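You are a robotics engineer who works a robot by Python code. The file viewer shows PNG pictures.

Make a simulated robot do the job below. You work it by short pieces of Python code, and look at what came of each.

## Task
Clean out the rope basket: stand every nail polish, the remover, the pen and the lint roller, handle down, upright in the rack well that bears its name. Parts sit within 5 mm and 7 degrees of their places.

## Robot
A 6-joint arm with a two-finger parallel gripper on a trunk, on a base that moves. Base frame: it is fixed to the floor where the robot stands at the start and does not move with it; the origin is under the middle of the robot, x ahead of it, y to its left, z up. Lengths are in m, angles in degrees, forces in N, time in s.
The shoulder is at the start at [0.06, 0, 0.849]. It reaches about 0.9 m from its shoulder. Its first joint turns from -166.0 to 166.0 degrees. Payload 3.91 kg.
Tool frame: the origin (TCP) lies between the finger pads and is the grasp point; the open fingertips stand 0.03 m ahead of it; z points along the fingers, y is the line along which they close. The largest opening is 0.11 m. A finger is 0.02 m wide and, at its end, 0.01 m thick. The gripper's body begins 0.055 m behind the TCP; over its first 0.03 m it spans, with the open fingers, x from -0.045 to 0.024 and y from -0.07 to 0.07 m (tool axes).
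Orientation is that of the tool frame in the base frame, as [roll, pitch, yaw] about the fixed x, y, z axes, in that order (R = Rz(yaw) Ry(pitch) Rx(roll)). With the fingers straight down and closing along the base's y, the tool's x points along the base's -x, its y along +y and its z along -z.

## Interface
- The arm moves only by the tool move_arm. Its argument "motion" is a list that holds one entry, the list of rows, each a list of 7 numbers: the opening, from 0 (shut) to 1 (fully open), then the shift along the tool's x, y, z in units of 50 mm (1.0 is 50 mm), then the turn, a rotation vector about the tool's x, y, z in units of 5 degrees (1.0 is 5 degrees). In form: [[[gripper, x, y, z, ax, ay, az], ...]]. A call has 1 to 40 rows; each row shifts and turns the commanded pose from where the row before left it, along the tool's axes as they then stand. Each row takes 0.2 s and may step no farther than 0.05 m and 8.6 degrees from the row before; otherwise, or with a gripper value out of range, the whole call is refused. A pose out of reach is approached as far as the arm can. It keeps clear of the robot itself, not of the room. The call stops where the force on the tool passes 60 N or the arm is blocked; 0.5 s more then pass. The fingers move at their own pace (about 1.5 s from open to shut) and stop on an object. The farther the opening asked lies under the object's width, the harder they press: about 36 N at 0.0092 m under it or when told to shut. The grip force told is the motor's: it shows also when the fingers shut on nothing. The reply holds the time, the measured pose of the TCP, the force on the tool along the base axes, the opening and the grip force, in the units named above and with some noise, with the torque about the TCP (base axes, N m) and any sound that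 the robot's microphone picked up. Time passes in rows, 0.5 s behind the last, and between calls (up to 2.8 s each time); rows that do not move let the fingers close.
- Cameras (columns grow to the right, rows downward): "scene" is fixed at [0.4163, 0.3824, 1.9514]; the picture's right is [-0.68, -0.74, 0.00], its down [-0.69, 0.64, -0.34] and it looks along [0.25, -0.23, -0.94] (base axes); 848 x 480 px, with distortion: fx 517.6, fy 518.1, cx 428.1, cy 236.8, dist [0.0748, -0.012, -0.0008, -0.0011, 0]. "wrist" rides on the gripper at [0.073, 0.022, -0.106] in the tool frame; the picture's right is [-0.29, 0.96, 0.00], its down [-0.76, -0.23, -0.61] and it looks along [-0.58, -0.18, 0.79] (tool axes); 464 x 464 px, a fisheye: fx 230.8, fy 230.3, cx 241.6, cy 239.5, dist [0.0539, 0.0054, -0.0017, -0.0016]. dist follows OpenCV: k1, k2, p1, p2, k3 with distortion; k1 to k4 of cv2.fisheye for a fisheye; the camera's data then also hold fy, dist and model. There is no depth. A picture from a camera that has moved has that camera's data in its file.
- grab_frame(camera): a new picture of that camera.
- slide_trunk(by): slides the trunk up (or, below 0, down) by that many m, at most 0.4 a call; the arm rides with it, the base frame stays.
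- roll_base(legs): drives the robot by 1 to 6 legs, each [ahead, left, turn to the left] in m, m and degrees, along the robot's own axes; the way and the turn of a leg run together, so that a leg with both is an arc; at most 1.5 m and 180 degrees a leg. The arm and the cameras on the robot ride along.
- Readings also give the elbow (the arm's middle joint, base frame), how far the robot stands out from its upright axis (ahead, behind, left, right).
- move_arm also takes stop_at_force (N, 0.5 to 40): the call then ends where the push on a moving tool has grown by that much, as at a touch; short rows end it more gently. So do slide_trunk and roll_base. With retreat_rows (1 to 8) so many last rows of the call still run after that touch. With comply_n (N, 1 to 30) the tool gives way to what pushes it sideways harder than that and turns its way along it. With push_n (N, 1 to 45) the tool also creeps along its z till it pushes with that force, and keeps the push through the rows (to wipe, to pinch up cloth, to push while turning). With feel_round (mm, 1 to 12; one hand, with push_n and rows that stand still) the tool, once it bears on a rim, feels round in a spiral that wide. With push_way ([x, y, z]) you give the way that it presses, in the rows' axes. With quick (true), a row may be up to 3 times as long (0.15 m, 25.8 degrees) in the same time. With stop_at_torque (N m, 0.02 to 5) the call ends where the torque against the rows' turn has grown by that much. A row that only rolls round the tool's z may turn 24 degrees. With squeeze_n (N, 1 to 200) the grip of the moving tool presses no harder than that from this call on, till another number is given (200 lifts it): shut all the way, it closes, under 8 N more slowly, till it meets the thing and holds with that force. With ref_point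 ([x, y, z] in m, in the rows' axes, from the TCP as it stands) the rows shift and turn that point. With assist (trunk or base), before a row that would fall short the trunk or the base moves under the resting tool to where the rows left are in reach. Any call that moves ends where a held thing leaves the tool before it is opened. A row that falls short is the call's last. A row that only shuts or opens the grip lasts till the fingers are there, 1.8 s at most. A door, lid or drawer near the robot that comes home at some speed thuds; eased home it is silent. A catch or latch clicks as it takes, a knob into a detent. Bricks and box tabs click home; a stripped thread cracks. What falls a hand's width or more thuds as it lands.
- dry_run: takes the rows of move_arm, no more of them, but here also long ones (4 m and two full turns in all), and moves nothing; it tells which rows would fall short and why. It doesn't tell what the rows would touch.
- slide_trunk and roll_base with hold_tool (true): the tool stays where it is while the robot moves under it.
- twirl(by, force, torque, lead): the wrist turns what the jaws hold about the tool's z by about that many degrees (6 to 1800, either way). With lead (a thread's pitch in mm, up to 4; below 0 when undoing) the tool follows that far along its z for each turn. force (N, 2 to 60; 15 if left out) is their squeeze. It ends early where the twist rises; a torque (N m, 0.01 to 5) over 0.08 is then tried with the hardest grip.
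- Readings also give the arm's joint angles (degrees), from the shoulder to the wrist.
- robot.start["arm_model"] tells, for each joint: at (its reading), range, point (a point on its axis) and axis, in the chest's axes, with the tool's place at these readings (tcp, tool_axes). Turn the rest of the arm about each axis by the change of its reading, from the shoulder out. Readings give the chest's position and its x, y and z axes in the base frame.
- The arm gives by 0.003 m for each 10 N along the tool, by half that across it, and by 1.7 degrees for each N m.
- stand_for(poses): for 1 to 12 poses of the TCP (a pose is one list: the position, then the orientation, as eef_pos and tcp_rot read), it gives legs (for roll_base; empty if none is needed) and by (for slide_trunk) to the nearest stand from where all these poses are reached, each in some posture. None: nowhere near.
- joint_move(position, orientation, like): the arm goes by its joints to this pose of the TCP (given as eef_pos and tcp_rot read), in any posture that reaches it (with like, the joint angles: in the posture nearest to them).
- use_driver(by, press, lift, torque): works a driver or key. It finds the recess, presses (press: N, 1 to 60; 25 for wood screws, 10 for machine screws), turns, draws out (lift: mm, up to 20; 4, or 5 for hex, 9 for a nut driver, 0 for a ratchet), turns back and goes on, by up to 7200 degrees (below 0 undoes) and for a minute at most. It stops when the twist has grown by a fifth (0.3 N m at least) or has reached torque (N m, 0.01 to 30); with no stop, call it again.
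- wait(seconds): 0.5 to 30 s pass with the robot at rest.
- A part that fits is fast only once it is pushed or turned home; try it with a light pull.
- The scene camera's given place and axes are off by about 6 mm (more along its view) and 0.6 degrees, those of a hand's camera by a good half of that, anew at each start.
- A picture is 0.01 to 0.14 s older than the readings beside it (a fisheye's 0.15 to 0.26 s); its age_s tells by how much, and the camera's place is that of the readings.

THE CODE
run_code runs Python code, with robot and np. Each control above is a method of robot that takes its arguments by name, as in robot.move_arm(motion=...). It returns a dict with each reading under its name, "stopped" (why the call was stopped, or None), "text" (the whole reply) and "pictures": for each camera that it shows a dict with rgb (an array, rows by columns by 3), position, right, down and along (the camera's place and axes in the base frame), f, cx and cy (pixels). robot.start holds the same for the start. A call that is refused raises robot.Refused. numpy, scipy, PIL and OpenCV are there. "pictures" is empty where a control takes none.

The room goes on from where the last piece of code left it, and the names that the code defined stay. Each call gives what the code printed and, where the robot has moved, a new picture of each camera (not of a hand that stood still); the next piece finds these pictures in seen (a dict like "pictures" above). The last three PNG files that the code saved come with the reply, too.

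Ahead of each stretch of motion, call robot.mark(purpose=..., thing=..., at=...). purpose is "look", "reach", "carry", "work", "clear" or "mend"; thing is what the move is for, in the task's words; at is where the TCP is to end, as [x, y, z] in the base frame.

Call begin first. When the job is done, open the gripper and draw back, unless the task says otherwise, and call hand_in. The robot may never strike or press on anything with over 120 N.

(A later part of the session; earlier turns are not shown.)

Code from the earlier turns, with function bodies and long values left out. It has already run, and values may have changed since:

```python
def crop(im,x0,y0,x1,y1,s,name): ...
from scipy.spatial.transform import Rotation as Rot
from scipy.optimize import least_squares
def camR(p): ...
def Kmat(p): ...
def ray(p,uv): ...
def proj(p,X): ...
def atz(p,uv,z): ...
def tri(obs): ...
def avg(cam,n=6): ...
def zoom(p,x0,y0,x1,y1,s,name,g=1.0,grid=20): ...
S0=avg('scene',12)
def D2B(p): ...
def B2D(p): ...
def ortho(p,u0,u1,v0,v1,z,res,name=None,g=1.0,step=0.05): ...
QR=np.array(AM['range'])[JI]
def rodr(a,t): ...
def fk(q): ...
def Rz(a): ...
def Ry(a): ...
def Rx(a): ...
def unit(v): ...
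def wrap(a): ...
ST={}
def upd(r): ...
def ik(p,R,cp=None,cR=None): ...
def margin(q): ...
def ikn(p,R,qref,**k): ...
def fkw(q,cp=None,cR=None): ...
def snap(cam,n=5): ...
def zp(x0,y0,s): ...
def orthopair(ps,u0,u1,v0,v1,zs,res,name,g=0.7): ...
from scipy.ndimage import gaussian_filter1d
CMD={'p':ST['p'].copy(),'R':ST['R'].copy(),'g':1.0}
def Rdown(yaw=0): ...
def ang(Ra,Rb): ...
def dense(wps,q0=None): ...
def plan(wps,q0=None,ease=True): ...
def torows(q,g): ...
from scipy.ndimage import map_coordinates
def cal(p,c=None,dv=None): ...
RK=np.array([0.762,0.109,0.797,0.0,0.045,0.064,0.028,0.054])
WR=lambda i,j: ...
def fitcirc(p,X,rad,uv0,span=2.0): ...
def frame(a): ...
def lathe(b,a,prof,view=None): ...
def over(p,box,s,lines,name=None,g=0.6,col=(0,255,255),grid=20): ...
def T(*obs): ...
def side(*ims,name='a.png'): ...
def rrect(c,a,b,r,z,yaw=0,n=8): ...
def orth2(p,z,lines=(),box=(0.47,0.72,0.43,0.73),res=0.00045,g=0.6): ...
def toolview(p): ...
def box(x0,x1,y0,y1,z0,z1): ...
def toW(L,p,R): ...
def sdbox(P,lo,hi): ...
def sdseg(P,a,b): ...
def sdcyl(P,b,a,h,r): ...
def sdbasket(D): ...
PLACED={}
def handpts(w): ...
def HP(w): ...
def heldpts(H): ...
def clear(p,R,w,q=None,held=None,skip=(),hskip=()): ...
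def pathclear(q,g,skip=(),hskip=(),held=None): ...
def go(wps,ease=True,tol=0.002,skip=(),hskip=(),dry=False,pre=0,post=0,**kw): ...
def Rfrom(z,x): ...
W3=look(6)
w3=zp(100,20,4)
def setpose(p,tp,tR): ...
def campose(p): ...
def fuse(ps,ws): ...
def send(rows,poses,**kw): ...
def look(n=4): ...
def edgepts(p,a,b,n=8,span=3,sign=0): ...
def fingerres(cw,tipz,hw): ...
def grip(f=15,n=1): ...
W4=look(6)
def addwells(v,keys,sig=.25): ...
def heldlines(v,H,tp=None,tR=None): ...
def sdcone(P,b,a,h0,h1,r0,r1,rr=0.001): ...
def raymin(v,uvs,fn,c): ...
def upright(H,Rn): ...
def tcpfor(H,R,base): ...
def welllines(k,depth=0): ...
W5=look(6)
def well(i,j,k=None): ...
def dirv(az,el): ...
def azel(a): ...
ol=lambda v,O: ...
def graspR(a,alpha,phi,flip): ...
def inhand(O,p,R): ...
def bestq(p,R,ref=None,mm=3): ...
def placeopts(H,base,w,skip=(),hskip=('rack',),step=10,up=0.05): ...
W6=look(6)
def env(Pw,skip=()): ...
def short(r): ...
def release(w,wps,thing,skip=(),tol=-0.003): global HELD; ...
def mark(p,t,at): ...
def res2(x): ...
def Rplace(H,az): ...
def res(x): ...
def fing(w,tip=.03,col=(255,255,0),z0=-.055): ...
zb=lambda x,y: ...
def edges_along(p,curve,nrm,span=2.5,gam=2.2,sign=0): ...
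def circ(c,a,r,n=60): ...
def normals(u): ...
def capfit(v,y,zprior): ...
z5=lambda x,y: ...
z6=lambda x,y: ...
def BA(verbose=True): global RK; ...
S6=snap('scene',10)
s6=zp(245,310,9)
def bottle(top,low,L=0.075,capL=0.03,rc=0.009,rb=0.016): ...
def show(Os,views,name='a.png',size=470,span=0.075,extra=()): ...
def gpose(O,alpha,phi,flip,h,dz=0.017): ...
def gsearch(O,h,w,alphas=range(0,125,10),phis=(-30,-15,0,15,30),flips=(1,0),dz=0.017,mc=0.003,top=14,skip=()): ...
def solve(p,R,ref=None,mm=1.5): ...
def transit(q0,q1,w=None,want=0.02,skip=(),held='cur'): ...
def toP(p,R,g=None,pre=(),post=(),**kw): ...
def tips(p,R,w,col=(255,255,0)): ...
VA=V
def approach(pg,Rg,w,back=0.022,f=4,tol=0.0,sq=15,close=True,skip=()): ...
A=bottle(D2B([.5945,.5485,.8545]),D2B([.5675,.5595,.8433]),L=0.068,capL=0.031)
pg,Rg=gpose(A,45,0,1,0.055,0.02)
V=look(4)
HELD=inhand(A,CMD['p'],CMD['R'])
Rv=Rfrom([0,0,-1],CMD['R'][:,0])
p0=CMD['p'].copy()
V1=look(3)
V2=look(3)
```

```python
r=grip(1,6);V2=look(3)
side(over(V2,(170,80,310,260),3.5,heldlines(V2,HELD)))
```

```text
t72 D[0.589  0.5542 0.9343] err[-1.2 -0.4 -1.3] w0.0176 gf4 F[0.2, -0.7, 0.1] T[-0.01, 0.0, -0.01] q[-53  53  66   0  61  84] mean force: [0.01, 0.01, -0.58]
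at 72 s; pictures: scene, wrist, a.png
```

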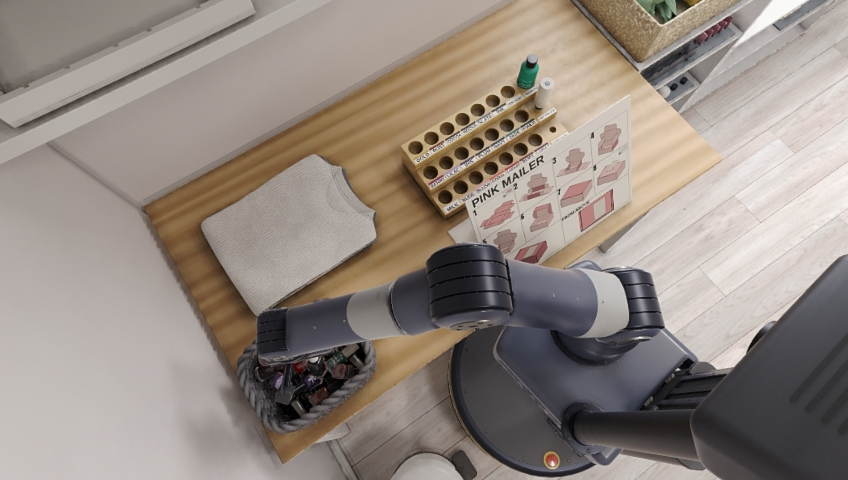

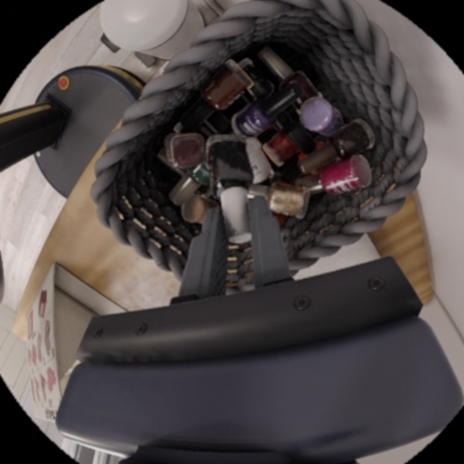

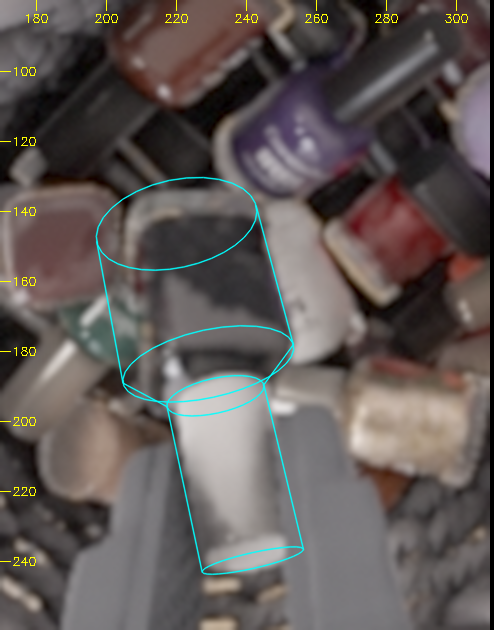

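```python
NAMES=[['MILK','NUDE','BLUSH','CORAL','CHERRY','RUBY','GARNET','PEN'],['BERRY','LILAC','IRIS','PLUM','NAVY','JADE','FOREST','ROLLER'],['GOLD','RUST','COCOA','MOCHA','SLATE','INK','TOP COAT','REMOVER']]
WK={n:(i,j) for i,r_ in enumerate(NAMES) for j,n in enumerate(r_)}
def popts(name,H=None,w=0.034,depth=0.022,n=10):
    H=HELD if H is None else H
    o=placeopts(H,well(*WK[name])-[0,0,depth],w)
    print(name,' '.join('%d:%.0f(%s/%s)'%(round(azel(x[2][:,2])[0]),x[0][0]*1e3,x[0][1],x[0][2]) for x in sorted(o[:n],key=lambda x:azel(x[2][:,2])[0])));return o
o=popts('INK',n=20)
Rp=Rplace(HELD,-80);ph=tcpfor(HELD,Rp,well(*WK['INK'])+[0,0,0.035]);print(ik(ph,Rp))
```

```text
INK -140:22(rack/finger) -130:22(rack/finger) -120:22(rack/finger) -110:22(rack/finger) -100:22(rack/finger) -90:22(rack/finger) -80:22(rack/finger) -70:22(rack/finger) -60:22(rack/finger) -50:22(rack/finger) -40:22(rack/finger) -30:22(rack/finger) -20:21(card/arm) -10:14(card/arm) 0:12(card/arm) 10:13(card/arm) 20:14(roller/body) 30:15(roller/body) 40:9(remover/body) 90:0(remover/body)
[array([ 11.0867,  54.932 ,  72.4143, -56.0282,  56.3268, 111.5265]), array([ 11.0867,  54.932 ,  72.4143, 123.9718, -56.3268, -68.4735])]
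at 72 s; pictures: none, as the robot has not moved
```

```python
def carry(name,az,hover=0.02,sq=15,pre=(),via=0.05,thing=None,**kw):
    global Rp
    wl=well(*WK[name]);Rp=Rplace(HELD,az);mark('carry',thing or name+' nail polish',tcpfor(HELD,Rp,wl-[0,0,.023]))
    return toP(tcpfor(HELD,Rp,wl+[0,0,hover+via]),Rp,pre=pre,post=[dict(p=tcpfor(HELD,Rp,wl+[0,0,hover]),v=.02)],squeeze_n=sq,**kw)
r=carry('INK',-80,0.025,pre=[dict(p=CMD['p']+[0,0,.04],v=.03)])
V=look(8);S=snap('scene',6)
side(zoom(V,100,40,380,280,4,None,.8),over(S,(460,60,530,130),7,heldlines(S,HELD),grid=10))
```

```text
rows 23 clear 0.0186 basket held row 5 jmargin 49
t78 D[ 0.8831 -0.1011  0.939 ] err[ 3.3  0.1 -0.6] w0.0171 gf13 F[0.1, 0.4, 0.8] T[0.01, 0.02, 0.01] q[ 11  56  72 -57  56 112]
at 78 s; pictures: scene, wrist, a.png
```

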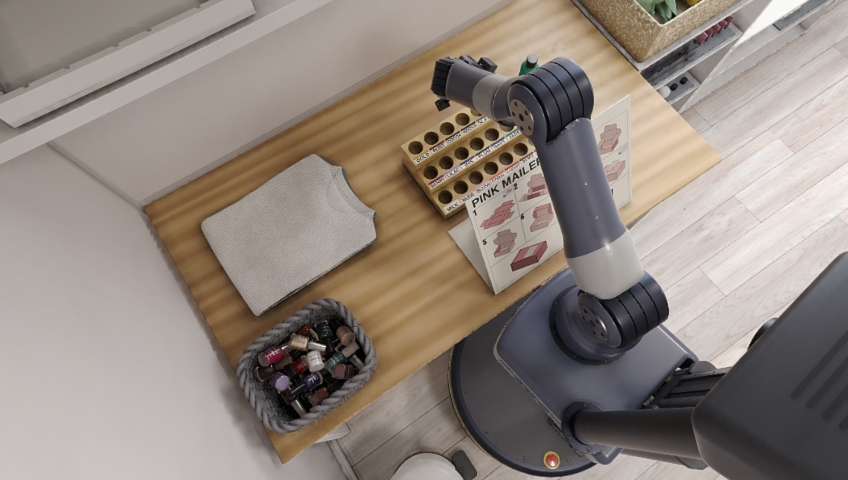

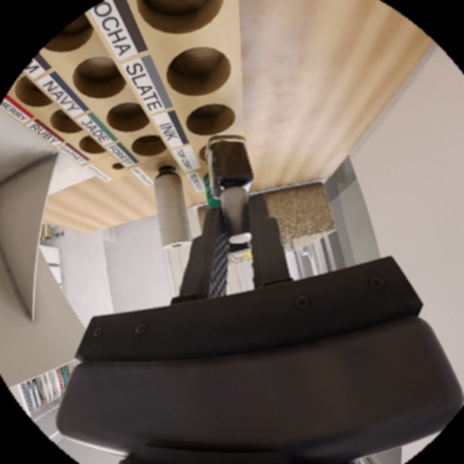

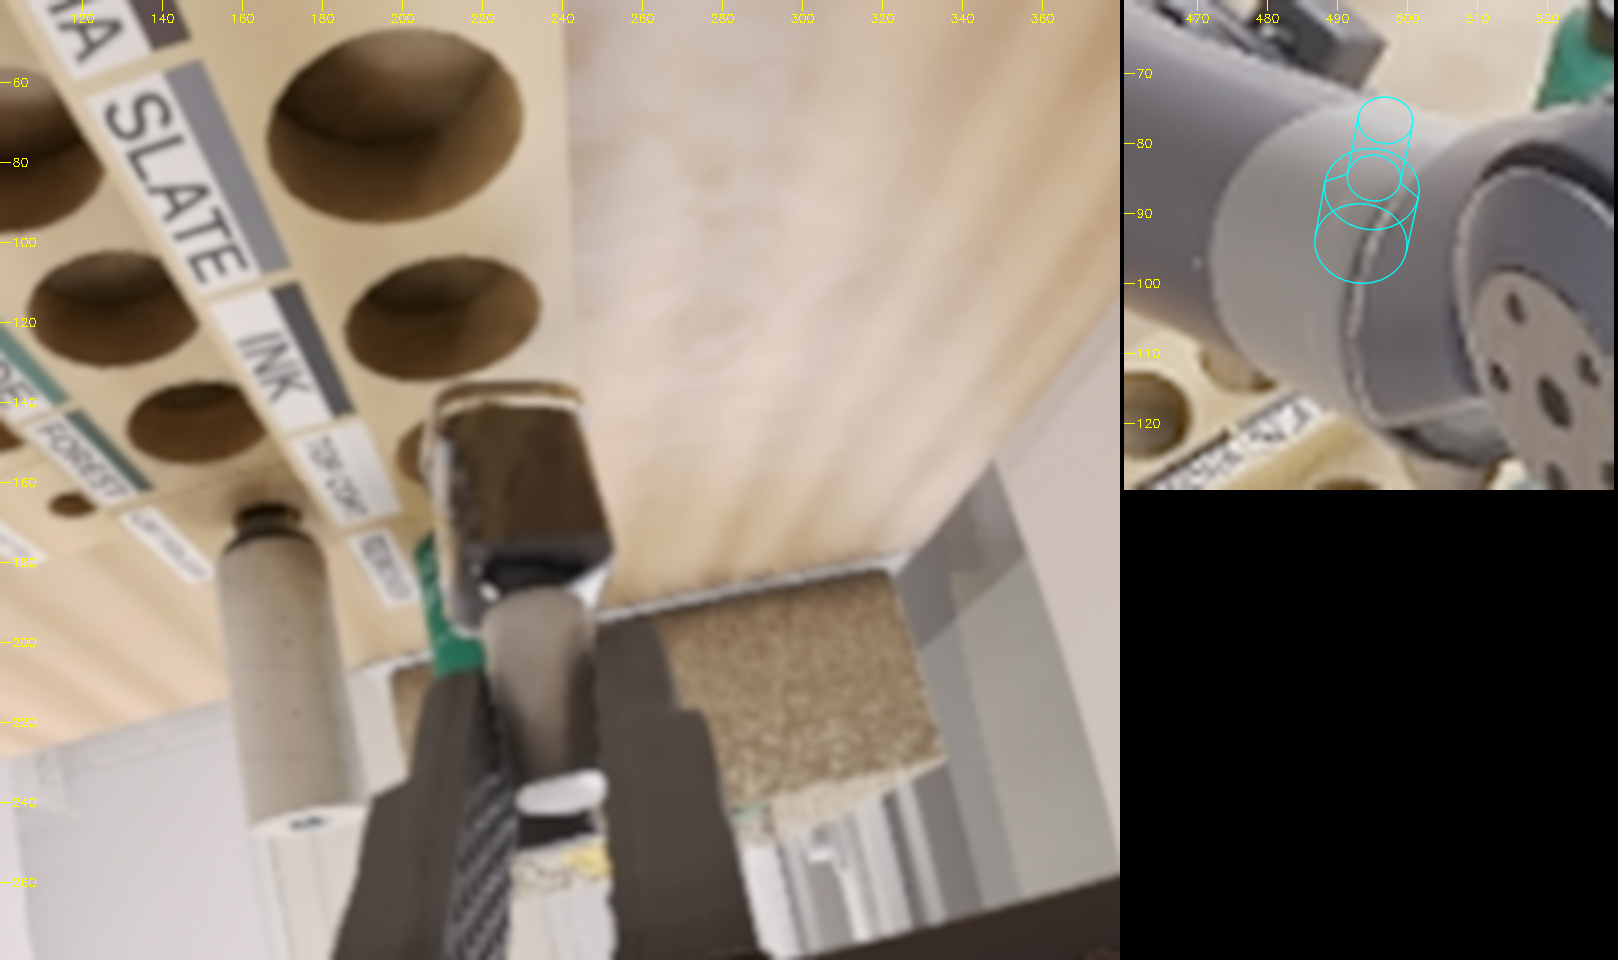

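```python
VB=V
def col(v,uv,r=1):
    x,y=[int(round(t)) for t in uv];return np.round(v['rgb'][y-r:y+r+1,x-r:x+r+1].reshape(-1,3).mean(0))
def strip(v,name):
    X=well(*WK[name])+D2B([-.0232,0,0]);u=proj(cal(v),X+D2B([[0,d,0] for d in np.linspace(-.012,.012,7)]));u2=proj(cal(v),X+D2B([[-.004,-.019,0]]))
    g=lambda u:np.mean([map_coordinates(v['rgb'][...,c],[u[:,1],u[:,0]],order=1) for c in range(3)],1)
    return np.round(g(u)),np.round(g(u2))
for n,v in [('MILK',W4),('NUDE',W4),('BLUSH',W4),('CORAL',W5),('CHERRY',W5),('RUBY',W6),('GARNET',W6),('BERRY',W4),('LILAC',W4),('IRIS',W4),('PLUM',W5),('NAVY',W5),('JADE',W6),('FOREST',W6),('GOLD',W4),('RUST',W4),('COCOA',W4),('MOCHA',W4),('SLATE',W5),('INK',W6)]: print(n,*strip(v,n))
print('held',col(VA,(228,145),2),col(V1,(238,155),2),col(VB,(230,181),1),'brown',col(VA,(362,152),2),'iris',col(VA,(278,126)),'rust',col(VA,(222,110)))
side(zoom(VB,195,125,265,205,9,None,.5,10),zoom(V2,195,125,265,205,9,None,.5,10))
side(ortho(cal(W4),0.70,0.92,-0.05,0.15,RK[2]+RK[6],0.0004),ortho(cal(W5),0.70,0.92,-0.25,-0.0,RK[2]+RK[6],0.0004),name='b.png')
```

```text
MILK [193. 178. 164.] [199. 190. 184.]
NUDE [183. 153. 125.] [188. 167. 151.]
BLUSH [190. 151. 139.] [196. 165. 163.]
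CORAL [173.  75.  52.] [204. 177. 168.]
CHERRY [139.  37.  33.] [198. 171. 166.]
RUBY [98. 44. 34.] [178. 151. 146.]
GARNET [106.  63.  55.] [190. 167. 164.]
BERRY [139.  76.  74.] [156. 109. 116.]
LILAC [171. 146. 158.] [186. 168. 184.]
IRIS [127. 106. 111.] [145. 132. 144.]
PLUM [7. 5. 6.] [199. 188. 184.]
NAVY [42. 42. 57.] [194. 187. 184.]
JADE [56. 83. 71.] [165. 165. 158.]
FOREST [47. 58. 49.] [163. 159. 153.]
GOLD [182. 151.  89.] [194. 172. 135.]
RUST [127.  80.  59.] [152. 121. 113.]
COCOA [114.  94.  78.] [161. 148. 144.]
MOCHA [124. 107.  94.] [153. 141. 139.]
SLATE [48. 47. 48.] [201. 194. 192.]
INK [48. 45. 46.] [207. 199. 196.]
held [18. 17. 18.] [19. 18. 19.] [18. 16. 16.] brown [30. 21. 21.] iris [82. 70. 87.] rust [34. 15. 12.]
at 78 s; pictures: a.png, b.png
```

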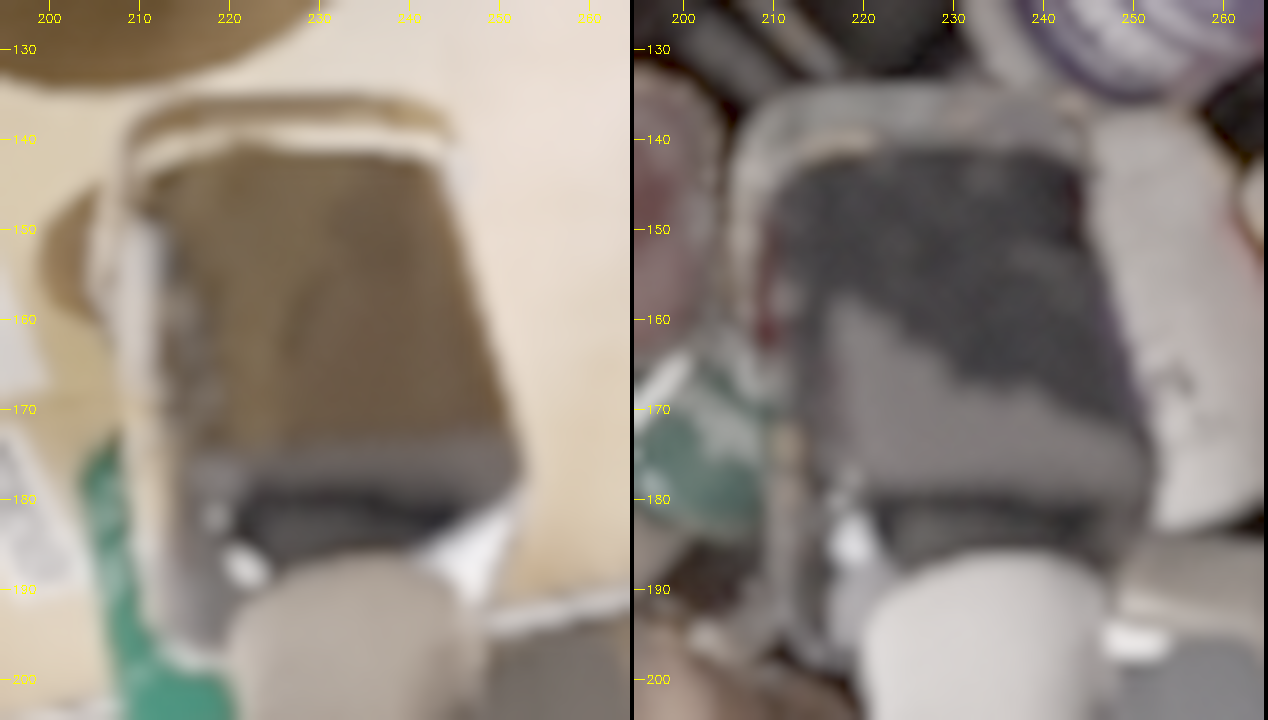

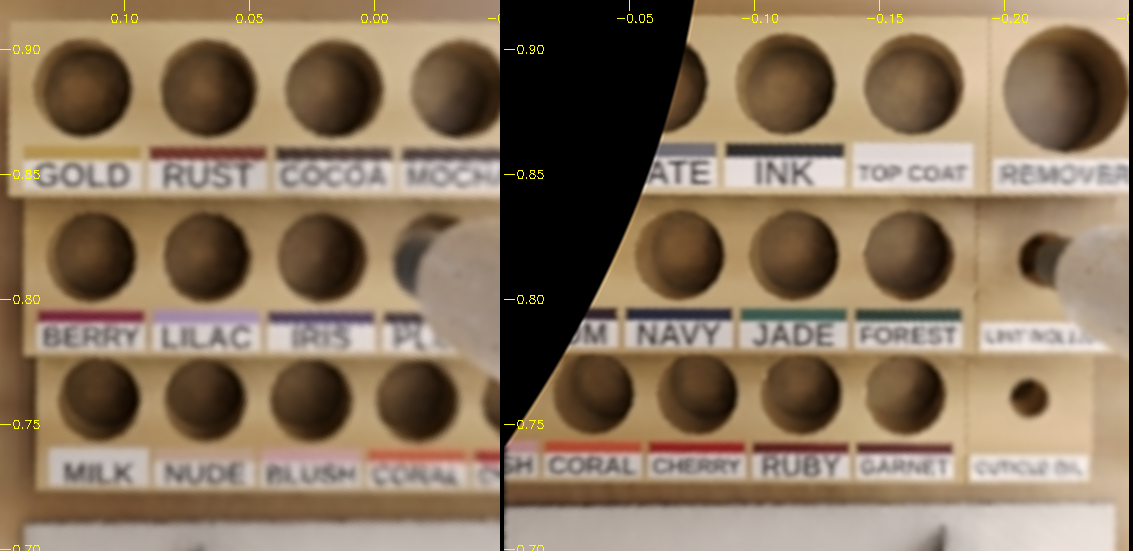

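```python
side(over(VB,(210,178,262,250),11,heldlines(VB,HELD),g=.7,grid=10),zoom(V2,210,178,262,250,11,None,1,10),zoom(VA,215,155,260,215,11,None,1.6,10))
```

```text
at 78 s; pictures: a.png
```

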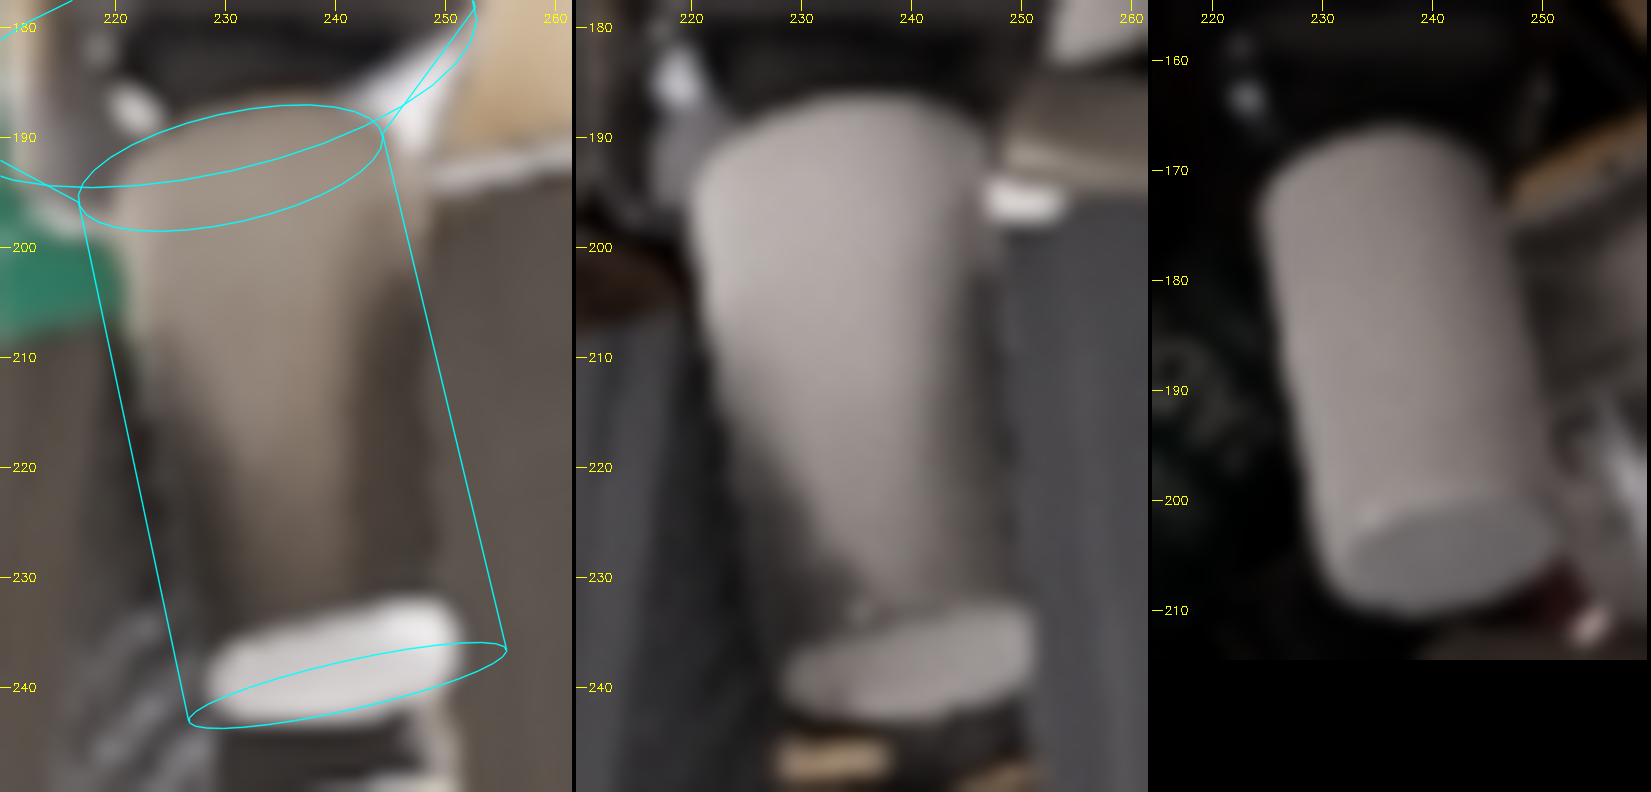

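```python
z2=lambda x,y:zp(210,178,11)(x-576,y);z3=lambda x,y:zp(215,155,11)(x-1152,y)
def dcirc(v,c,a,r,uvs):
    u=proj(cal(v),circ(c,a,r,240));d=np.linalg.norm(u[None]-np.array(uvs)[:,None],axis=2);i=d.argmin(1);n=normals(u)[i];return ((np.array(uvs)-u[i])*n).sum(1)
tv=toolview(V2)
def res(x):
    al=x[3]*1e3;a=np.array([-np.sin(np.radians(al)),x[4],-np.cos(np.radians(al))]);t=x[:3];r=x[6];cl=x[5]
    cap=lambda P:sdcone(P,t,-a,0,cl,r,r,.0012)
    o=[dcirc(tv,t-a*cl,a,r,[z2(*p) for p in[(720,145),(790,108),(870,93),(930,103),(972,140)]]),raymin(tv,[z2(*p) for p in[(696,230),(702,300),(712,370),(850,720),(920,715),(1000,692)]],cap,t),
       dcirc(tv,t-a*.0012,a,r,[z2(*p) for p in[(820,645),(900,620),(980,603)]]),[(t[1]-a[1]*.014)/.0004,x[4]/.01,(r-.0088)/.0002]]
    return np.concatenate(o)
s=least_squares(res,[-.008,0,.012,.04,0,.031,.0088],x_scale=1e-3);print(s.x,np.round(s.fun,1),np.sqrt(np.diag(np.linalg.inv(s.jac.T@s.jac)))*.4)
def res(x):
    a=dirv(x[3]*1e3,x[4]*1e3);t=D2B(x[:3]);r=.0088;cl=x[5]
    cap=lambda P:sdcone(P,t,-a,0,cl,r,r,.0012)
    o=[dcirc(VA,t-a*cl,a,r,[z3(*p) for p in[(1272,180),(1320,143),(1390,125),(1450,140),(1485,175)]]),raymin(VA,[z3(*p) for p in[(1264,270),(1285,400),(1313,550),(1360,608),(1420,617),(1500,600),(1555,540),(1517,290)]],cap,t),
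       dcirc(VA,t,a,r-.0012,[z3(*p) for p in[(1345,560),(1385,518),(1450,500),(1520,503)]]),2*raymin(S6,[s6(*p) for p in[(706,400),(722,490),(668,366),(626,420),(637,500),(680,532)]],cap,t)]
    return np.concatenate(o)
s2=least_squares(res,[.5945,.5485,.8545,-.022,.025,.031],x_scale=1e-3);print(s2.x,np.round(s2.fun,1),np.sqrt(np.diag(np.linalg.inv(s2.jac.T@s2.jac)))*.4)
print(Rg.T@(D2B(s2.x[:3])-pg),Rg.T@dirv(s2.x[3]*1e3,s2.x[4]*1e3))
```

```text
[-0.0081 -0.      0.0119  0.0392  0.0004  0.0316  0.0088] [-0.3  0.1  0.3 -0.1 -0.4 -0.5  0.1  0.4  0.   0.1 -0.2  0.  -0.2  0.1 -0.1  0.  -0.2] [0.0006 0.0002 0.0008 0.0008 0.0039 0.0003 0.0001]
[ 0.5936  0.5493  0.8584 -0.024   0.0343  0.0317] [-0.3 -0.3 -0.1 -0.6 -0.4  0.2  0.2 -0.  -0.1  0.1  0.1 -0.9  0.1 -0.7  0.  -0.   0.2  0.5 -0.3  0.3  0.   1.4  1.3] [0.0001 0.0002 0.0007 0.0006 0.001  0.0004]
[-0.0066  0.0005  0.0077] [-0.5254 -0.0267 -0.8504]
at 78 s; pictures: none, as the robot has not moved
```

```python
def sdsq(P,b,a,x,h0,h1,hw,rc,rr=.0015,hw2=None):
    x=unit(x-a*(x@a));y=np.cross(a,x);Q=P-b;q=np.stack([np.abs(Q@x)-hw+rc,np.abs(Q@y)-(hw2 or hw)+rc],-1)
    d=np.linalg.norm(np.maximum(q,0),axis=-1)+np.minimum(q.max(-1),0)-rc+rr;e=np.abs(Q@a-(h0+h1)/2)-(h1-h0)/2+rr
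    return np.hypot(np.maximum(d,0),np.maximum(e,0))+np.minimum(np.maximum(d,e),0)-rr
zb=zp(195,125,9)
t=np.array([-.008,0,.0117]);a=unit([-np.sin(np.radians(38.5)),0,-np.cos(np.radians(38.5))])
def res(x):
    b=t-a*x[0]+[0,x[4],0];xx=Rot.from_rotvec(a*x[2]*10).apply([0,1,0]);body=lambda P:sdsq(P,b,a,xx,0,x[3],x[1],.004)
    return np.r_[raymin(tv,[zb(*p) for p in[(260,96),(380,96),(150,112),(462,200),(510,390),(522,470),(124,250),(135,450),(147,600),(190,665)]],body,b),x[4]/.001]
s=least_squares(res,[.07,.013,0.01,.033,0],x_scale=1e-3);x=s.x;print(x,np.round(s.fun,1))
HELD=dict(b=t-a*x[0]+[0,x[4],0],a=a,prof=[(0,.0165),(x[3],.0165),(x[0]-.031,.0088),(x[0],.0088)]);print(HELD['b'])
def insert(name,depth=0.030,f=3,off=(0,0),above=0.007,tol=-0.001):
    wl=well(*WK[name])+D2B([off[0],off[1],0]);R=upright(HELD,CMD['R'])
    r=go([dict(p=tcpfor(HELD,R,wl+[0,0,above]),R=R,v=0.008,b=.5),dict(p=tcpfor(HELD,R,wl-[0,0,depth]),v=0.005)],hskip=('rack','desk'),tol=tol,stop_at_force=f)
    d=B2D(CMD['p']+CMD['R']@HELD['b']-well(*WK[name]));print('  base rel. well',d);return d
d=insert('INK')
V=look(3);side(over(V,(150,80,310,260),4,heldlines(V,HELD)+welllines(WK['INK']),g=.7))
```

```text
[0.0723 0.012  0.0139 0.0437 0.0016] [-1.4 -0.8  1.8  0.8  0.7 -0.2 -2.2 -0.   1.4 -0.   1.6]
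[0.037  0.0016 0.0683]
  rows 11 clear 0.0188 rack finger row 11 jmargin 58
t80 D[ 0.8776 -0.1029  0.9244] err[ -3.7  -0.9 -15. ] w0.0171 gf13 F[-0.2, 1.0, -0.1] T[0.02, -0.04, 0.01] q[ 13  56  72 -49  52 106] STOP: stopped in row 5: the force on the tool changed by as much as was asked; the commanded pose now lies on the row's line, as far along as the tool got
  base rel. well [-0.0001  0.0003  0.0036]
at 80 s; pictures: scene, wrist, a.png
```

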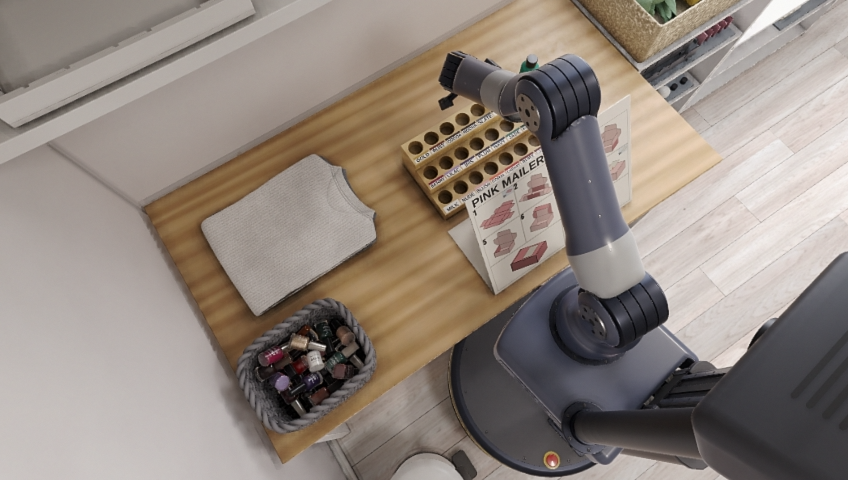

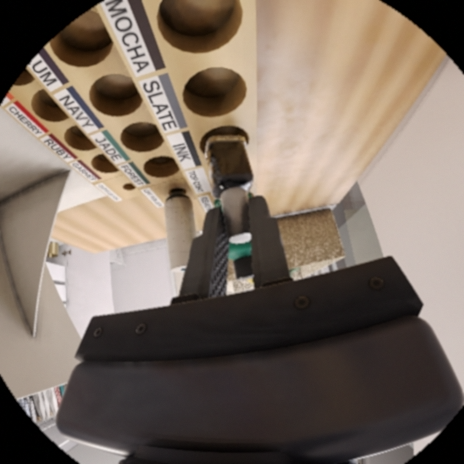

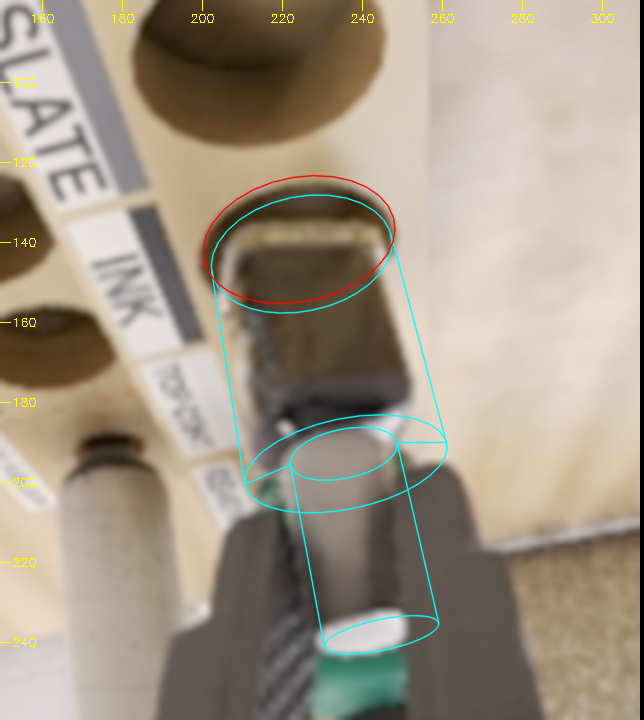

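```python
wl=B2D(well(*WK['INK']))
side(zoom(V,190,115,265,205,8,None,.6,10),orth2(V,wl[2],welllines(WK['INK'])+welllines(WK['SLATE']),box=(wl[0]-.04,wl[0]+.04,wl[1]-.04,wl[1]+.07),res=0.00013))
print(B2D(cal(V)['position'])-wl)
```

```text
[-0.0016  0.1343  0.1133]
at 80 s; pictures: a.png
```

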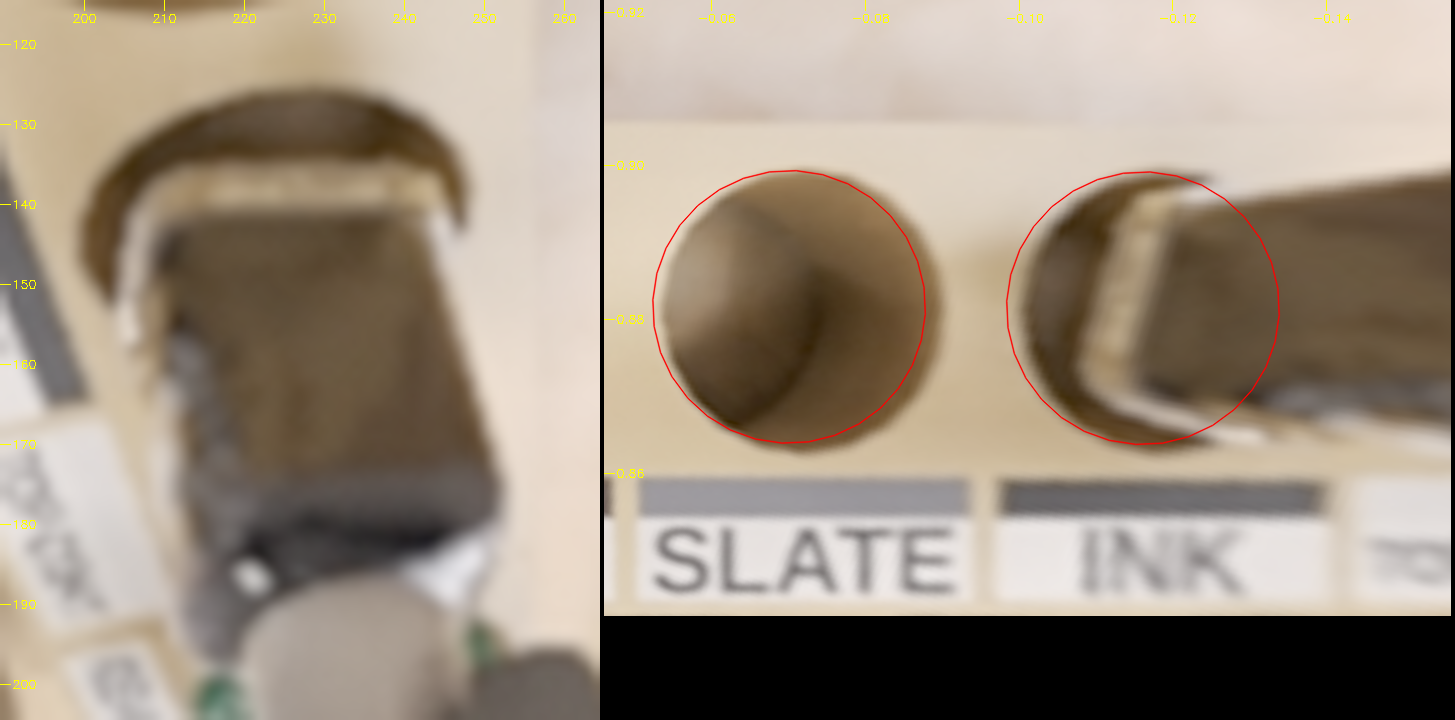

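```python
def nudge(name,du,dv,depth=0.028,f=4):
    p0=CMD['p'].copy();sh=D2B([du,dv,0])
    r=go([dict(p=p0+sh+[0,0,.0015],v=0.004,b=0),dict(p=p0+sh-[0,0,depth],v=0.005)],hskip=('rack','desk'),tol=-0.002,stop_at_force=f)
    print('  sank %.4f'%(p0[2]-CMD['p'][2]));return r
r=nudge('INK',.0004,.0056)
V=look(3);zoom(V,150,80,310,260,4,'a.png',.7);
```

```text
rows 10 clear 0.0245 rack finger row 10 jmargin 59
t82 D[ 0.8781 -0.097   0.907 ] err[  1.4   5.8 -17.4] w0.0171 gf12 F[0.4, -0.7, -1.3] T[0.02, -0.01, 0.03] q[ 12  58  72 -50  51 109] STOP: stopped in row 9: the force on the tool changed by as much as was asked; the commanded pose now lies on the row's line, as far along as the tool got
  sank 0.0174
at 82 s; pictures: scene, wrist, a.png
```

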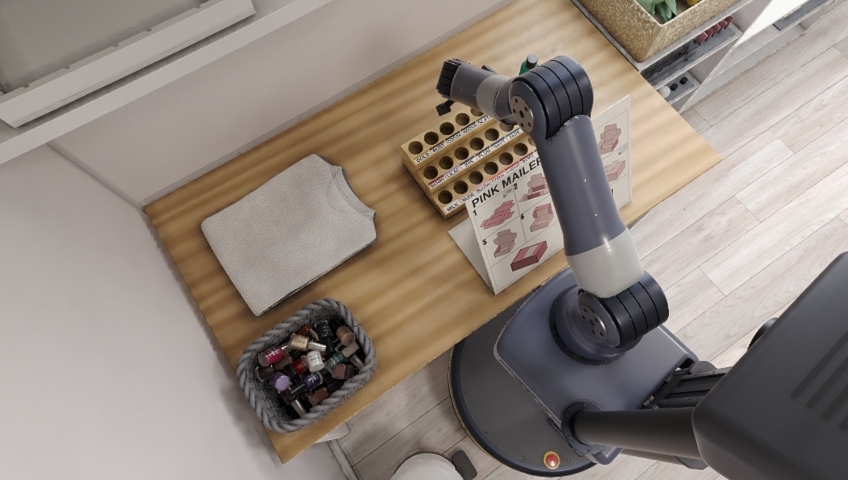

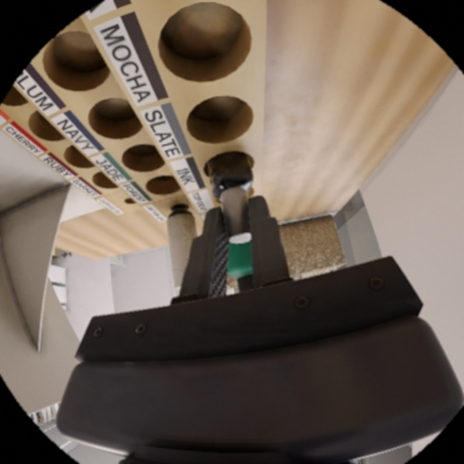

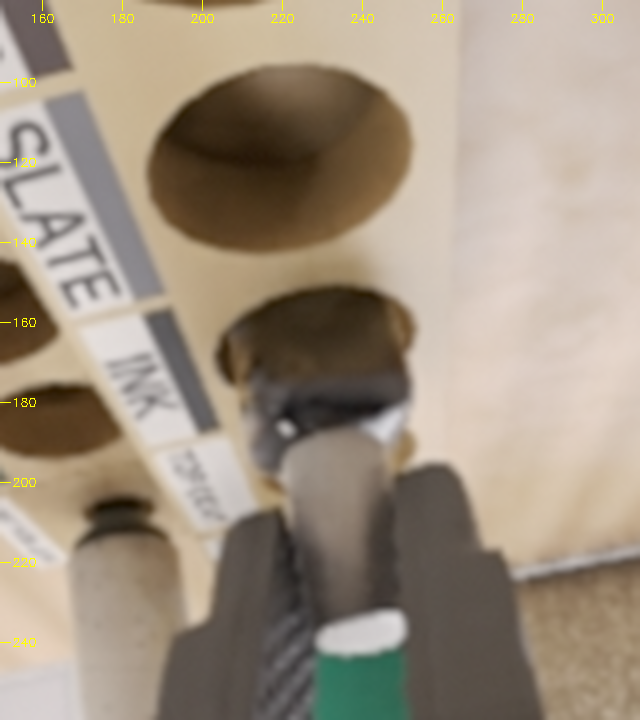

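```python
UP=np.array([0,0,1.])
def placed(name,L=0.078):
    b=well(*WK[name])-[0,0,.02];PLACED[name]=[(b,UP,.045,.018),(b,UP,L,.0115)]
def letgo(name,w=0.032,up=0.05,L=0.078):
    z=CMD['R'][:,2];p=CMD['p'].copy();placed(name,L)
    return release(w,[dict(p=p-z*0.012+UP*0.012,v=0.015),dict(p=p-z*0.025+UP*up,v=0.03)],name+' nail polish',skip=(name,))
PAN=[]
def panels(specs,name='a.png',g=.6):
    """specs: (view, box, scale, lines); remembers the layout for clicks"""
    global PAN
    PAN=[];ims=[];x=0
    for v,bx,s,L in specs:
        im=over(v,bx,s,L,None,g,grid=0);ims.append(im);PAN.append((v,bx,s,x,im.shape[1]));x+=im.shape[1]+4
    side(*ims,name=name)
def C(x,y):
    for v,bx,s,x0,w in PAN:
        if x0<=x<x0+w+4: return v,np.array(zp(bx[0],bx[1],s)(x-x0,y))
def boxat(v,c,span):
    pc=cal(v);u=proj(pc,c);h=int(span/np.linalg.norm(c-pc['position'])*pc['f']);H_,W_=v['rgb'].shape[:2];h=min(h,H_//2)
    x0=int(np.clip(u[0]-h,0,W_-2*h));y0=int(np.clip(u[1]-h,0,H_-2*h));return (x0,y0,x0+2*h,y0+2*h)
def show(Os,views,name='a.png',size=520,span=0.06,extra=(),c=None,g=.6,draw=True):
    if c is None: c=np.mean([O['b']+O['a']*O['prof'][-1][0]/2 for O in Os],0)
    sp=[]
    for v in views:
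        bx=boxat(v,c,span);sp.append((v,bx,size/(bx[2]-bx[0]),(sum([ol(v,O) for O in Os],[]) if draw else [])+list(extra)))
    panels(sp,name,g)
def TC(*pts): return T(*[C(*p) for p in pts])
def world(H): return dict(H,b=CMD['p']+CMD['R']@H['b'],a=CMD['R']@H['a'])
def robotpts(p,R,w,q):
    Pn,lab=HP(w);_,_,s,e,wr=fkw(q);m=lab!='finger'
    return np.vstack([Pn[m,:3]@R.T+p,np.linspace(e,wr,12)[:-1],np.linspace(s,e,10)]),np.r_[Pn[m,3],.06,[.04]*10,[.052]*10]
def vis(p,R,q,X):
    Pn,rad=robotpts(p,R,.02,q);return (sdseg(Pn,np.array(cal(S0)['position']),X)-rad).min()
def popts(name,H=None,w=0.034,depth=0.02,mc=0.004):
    H=HELD if H is None else H;wl=well(*WK[name]);o=[x for x in placeopts(H,wl-[0,0,depth],w) if x[0][0]>mc];s=[]
    for x in sorted(o,key=lambda x:azel(x[2][:,2])[0]):
        p=x[3]+[0,0,depth+.02];q=bestq(p,x[2]);s.append('%d:%.0f/v%.0f'%(round(azel(x[2][:,2])[0]),x[0][0]*1e3,1e3*vis(p,x[2],q,wl+[0,0,.03])))
    print(name,' '.join(s) or 'none');return o
r=letgo('INK')
S=snap('scene',8);BB=(245,310,370,425)
panels([(S,BB,6,[]),(V1,(160,40,390,240),3.45,[])])
```

```text
clear 0.0364 rack finger row 1
t84 D[ 0.8758 -0.0809  0.9752] err[ 0.5  0.8 -1.4] w0.0321 gf0 F[0.3, -0.4, 0.0] T[0.0, 0.01, 0.0] q[ 11  50  72 -46  57 103]
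at 84 s; pictures: scene, wrist, a.png
```

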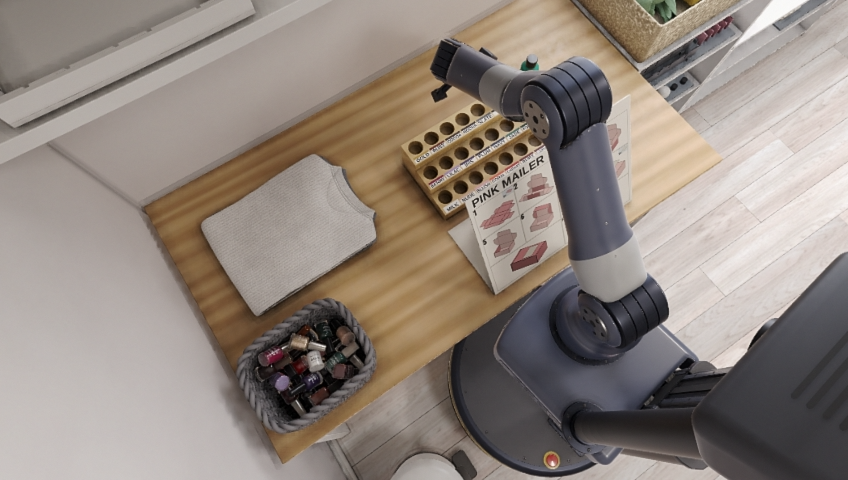

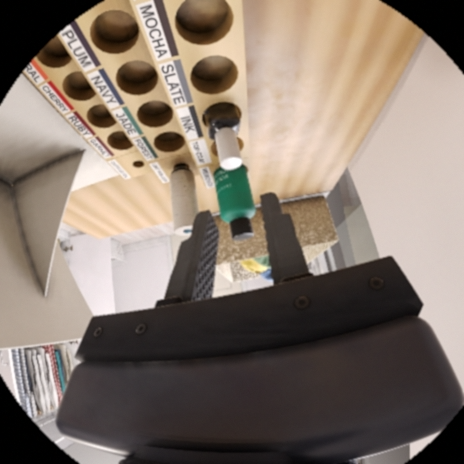

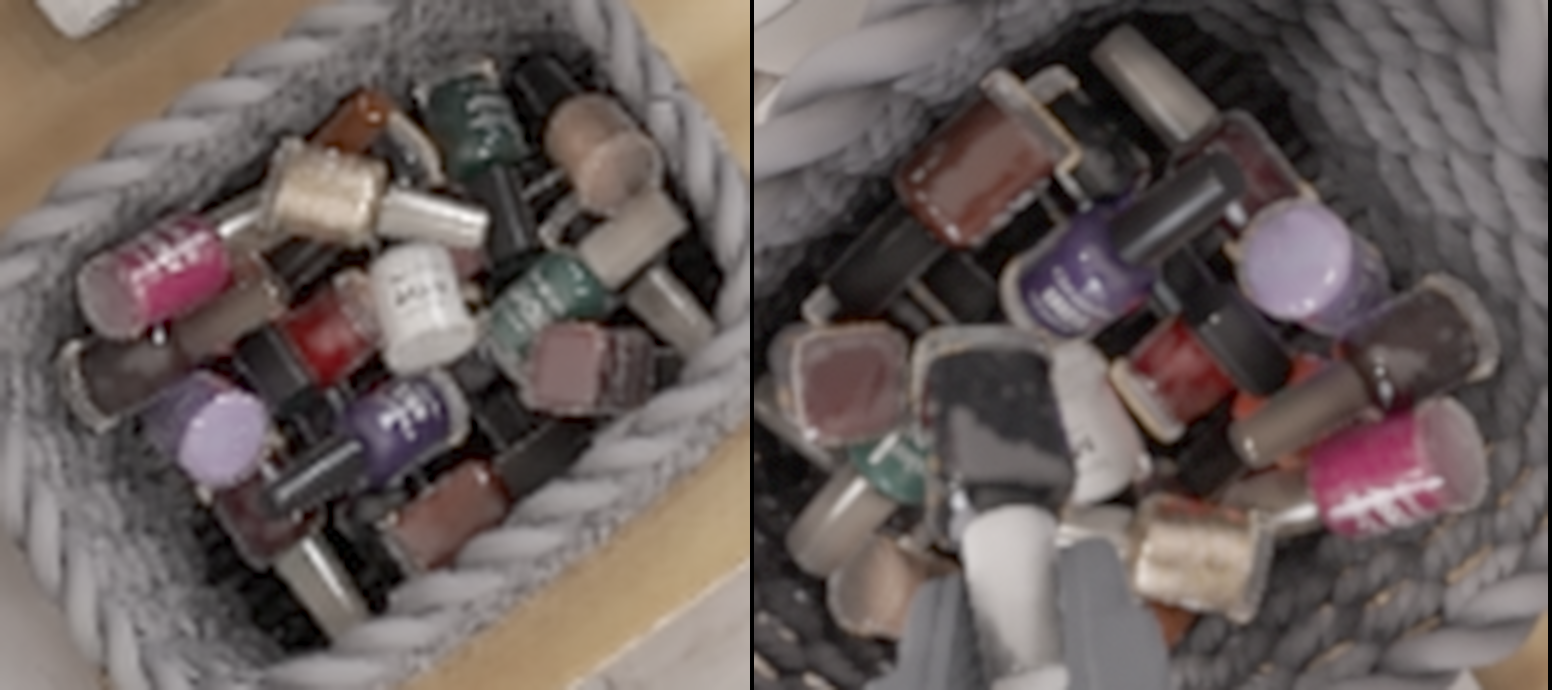

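```python
def B2(tp,lp,**k): return bottle(TC(*tp),TC(*lp),**k)
IR=B2([(275,498),(1232,172)],[(452,402),(1030,300)],capL=.033,rc=.008,rb=.015)
BR=B2([(268,286),(1240,448)],[(76,392),(1478,312)],capL=.036,rc=.009,rb=.015)
JA_=B2([(664,208),(808,553)],[(585,272),(868,478)],capL=.033,rc=.01,rb=.015)
G=bottle(T((S,C(486,231)[1]),(VA,zp(150,70,5)(442,748)),(W3,w3(618,797))),T((S,C(268,187)[1]),(VA,zp(150,70,5)(852,795)),(V1,C(1258,568)[1]),(W3,w3(668,985))),capL=.033,rc=.008,rb=.015)
show([IR,BR,G,JA_],[S,V1,VA],span=.1)
print('IRIS');gsearch(IR,.06,.03,top=5);print('GOLD');gsearch(G,.055,.03,top=4)
```

```text
tri [0.5692 0.6477 0.7873] [array([-0.5,  0.4]), array([-1. ,  0.7])]
  tri [0.5625 0.5785 0.7888] [array([-0.1, -0.4]), array([-0.4, -0.7])]
  top [0.5692 0.6477 0.7873] base [0.562  0.573  0.7889] az/el [84. -1.] len 0.070
  tri [0.6218 0.6036 0.8384] [array([0.9, 0.1]), array([2.1, 0.2])]
  tri [0.631  0.6784 0.8292] [array([-0.2,  0.4]), array([-0.4,  0.7])]
  top [0.6218 0.6036 0.8384] base [0.6309 0.6775 0.8293] az/el [-97.   7.] len 0.076
  tri [0.5727 0.4794 0.816 ] [array([-0.2, -0.4]), array([-0.6, -0.6])]
  tri [0.5678 0.5139 0.8209] [array([-0., -0.]), array([-0., -0.])]
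  top [0.5727 0.4794 0.816 ] base [0.5622 0.553  0.8264] az/el [-82.  -8.] len 0.035
  tri [0.6003 0.5347 0.8255] [array([-0.2, -0.6]), array([-0.3, -1.9]), array([-0.6, -0.1])]
  tri [0.6531 0.5869 0.8377] [array([ 0.8, -0.6]), array([1.5, 0.9]), array([-1.1, -1.3]), array([0.9, 0.7])]
  top [0.6003 0.5347 0.8255] base [0.6529 0.5867 0.8376] az/el [-135.   -9.] len 0.075
IRIS
alpha 100 f1/15:9 f0/15:5
alpha 110 f1/15:10 f0/15:10
alpha 120 f0/15:8
GOLD
alpha 80 f1/15:5 f0/0:13 f0/15:3
alpha 90 f1/0:11 f1/15:16 f0/0:15 f0/15:20 f0/30:5
alpha 100 f1/0:11 f1/15:20 f1/30:11 f0/0:8 f0/15:20 f0/30:17
alpha 110 f1/0:5 f1/15:19 f1/30:15 f0/15:9 f0/30:15
at 84 s; pictures: a.png
```

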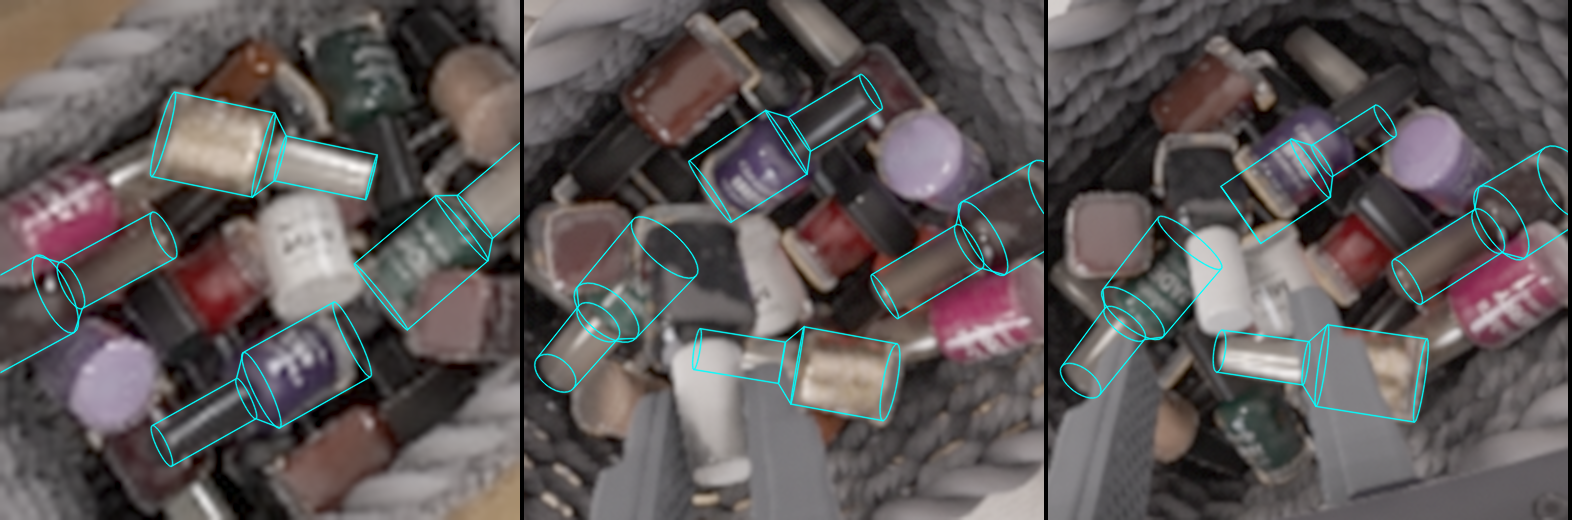

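```python
def guess(v,uvt,zt,uvb,zb,**k): return bottle(atz(cal(v),uvt,zt),atz(cal(v),uvb,zb),**k)
sc=zp(245,310,6)
sh=atz(cal(S),sc(411,250),0.815);bs=atz(cal(S),sc(432,347),0.828);a=unit(sh-bs);M=bottle(bs+a*.075,bs,capL=.033,rc=.008,rb=.0145)
gsearch(M,.026,.042,top=4,dz=.019)
pg,Rg=gpose(M,92,0,0,.026,.019)
mark('reach','MILK nail polish',pg)
r=toP(pg-Rg[:,2]*0.085,Rg,g=0.5)
V=look(6);zoom(V,100,60,400,300,5,'a.png',.6);
```

```text
top [0.6434 0.5528 0.8031] base [0.5748 0.5702 0.828 ] az/el [-14. -19.] len 0.075
alpha 90 f0/0:5 f0/15:8
alpha 100 f1/15:9 f0/-30:7 f0/-15:15 f0/0:19 f0/15:15
alpha 110 f1/-15:9 f1/0:15 f1/15:13 f0/-15:29 f0/0:33 f0/15:20
alpha 120 f1/-15:14 f1/0:23 f1/15:18 f0/-15:31 f0/0:21 f0/15:11
  rows 33 clear 0.0167 basket finger row 32 jmargin 38
t91 D[0.6275 0.557  0.9163] err[-1.1  0.6 -2.3] w0.0545 gf0 F[0.0, 0.7, 0.3] T[-0.01, -0.01, -0.01] q[ -44   62   54   17   72 -119]
at 91 s; pictures: scene, wrist, a.png
```

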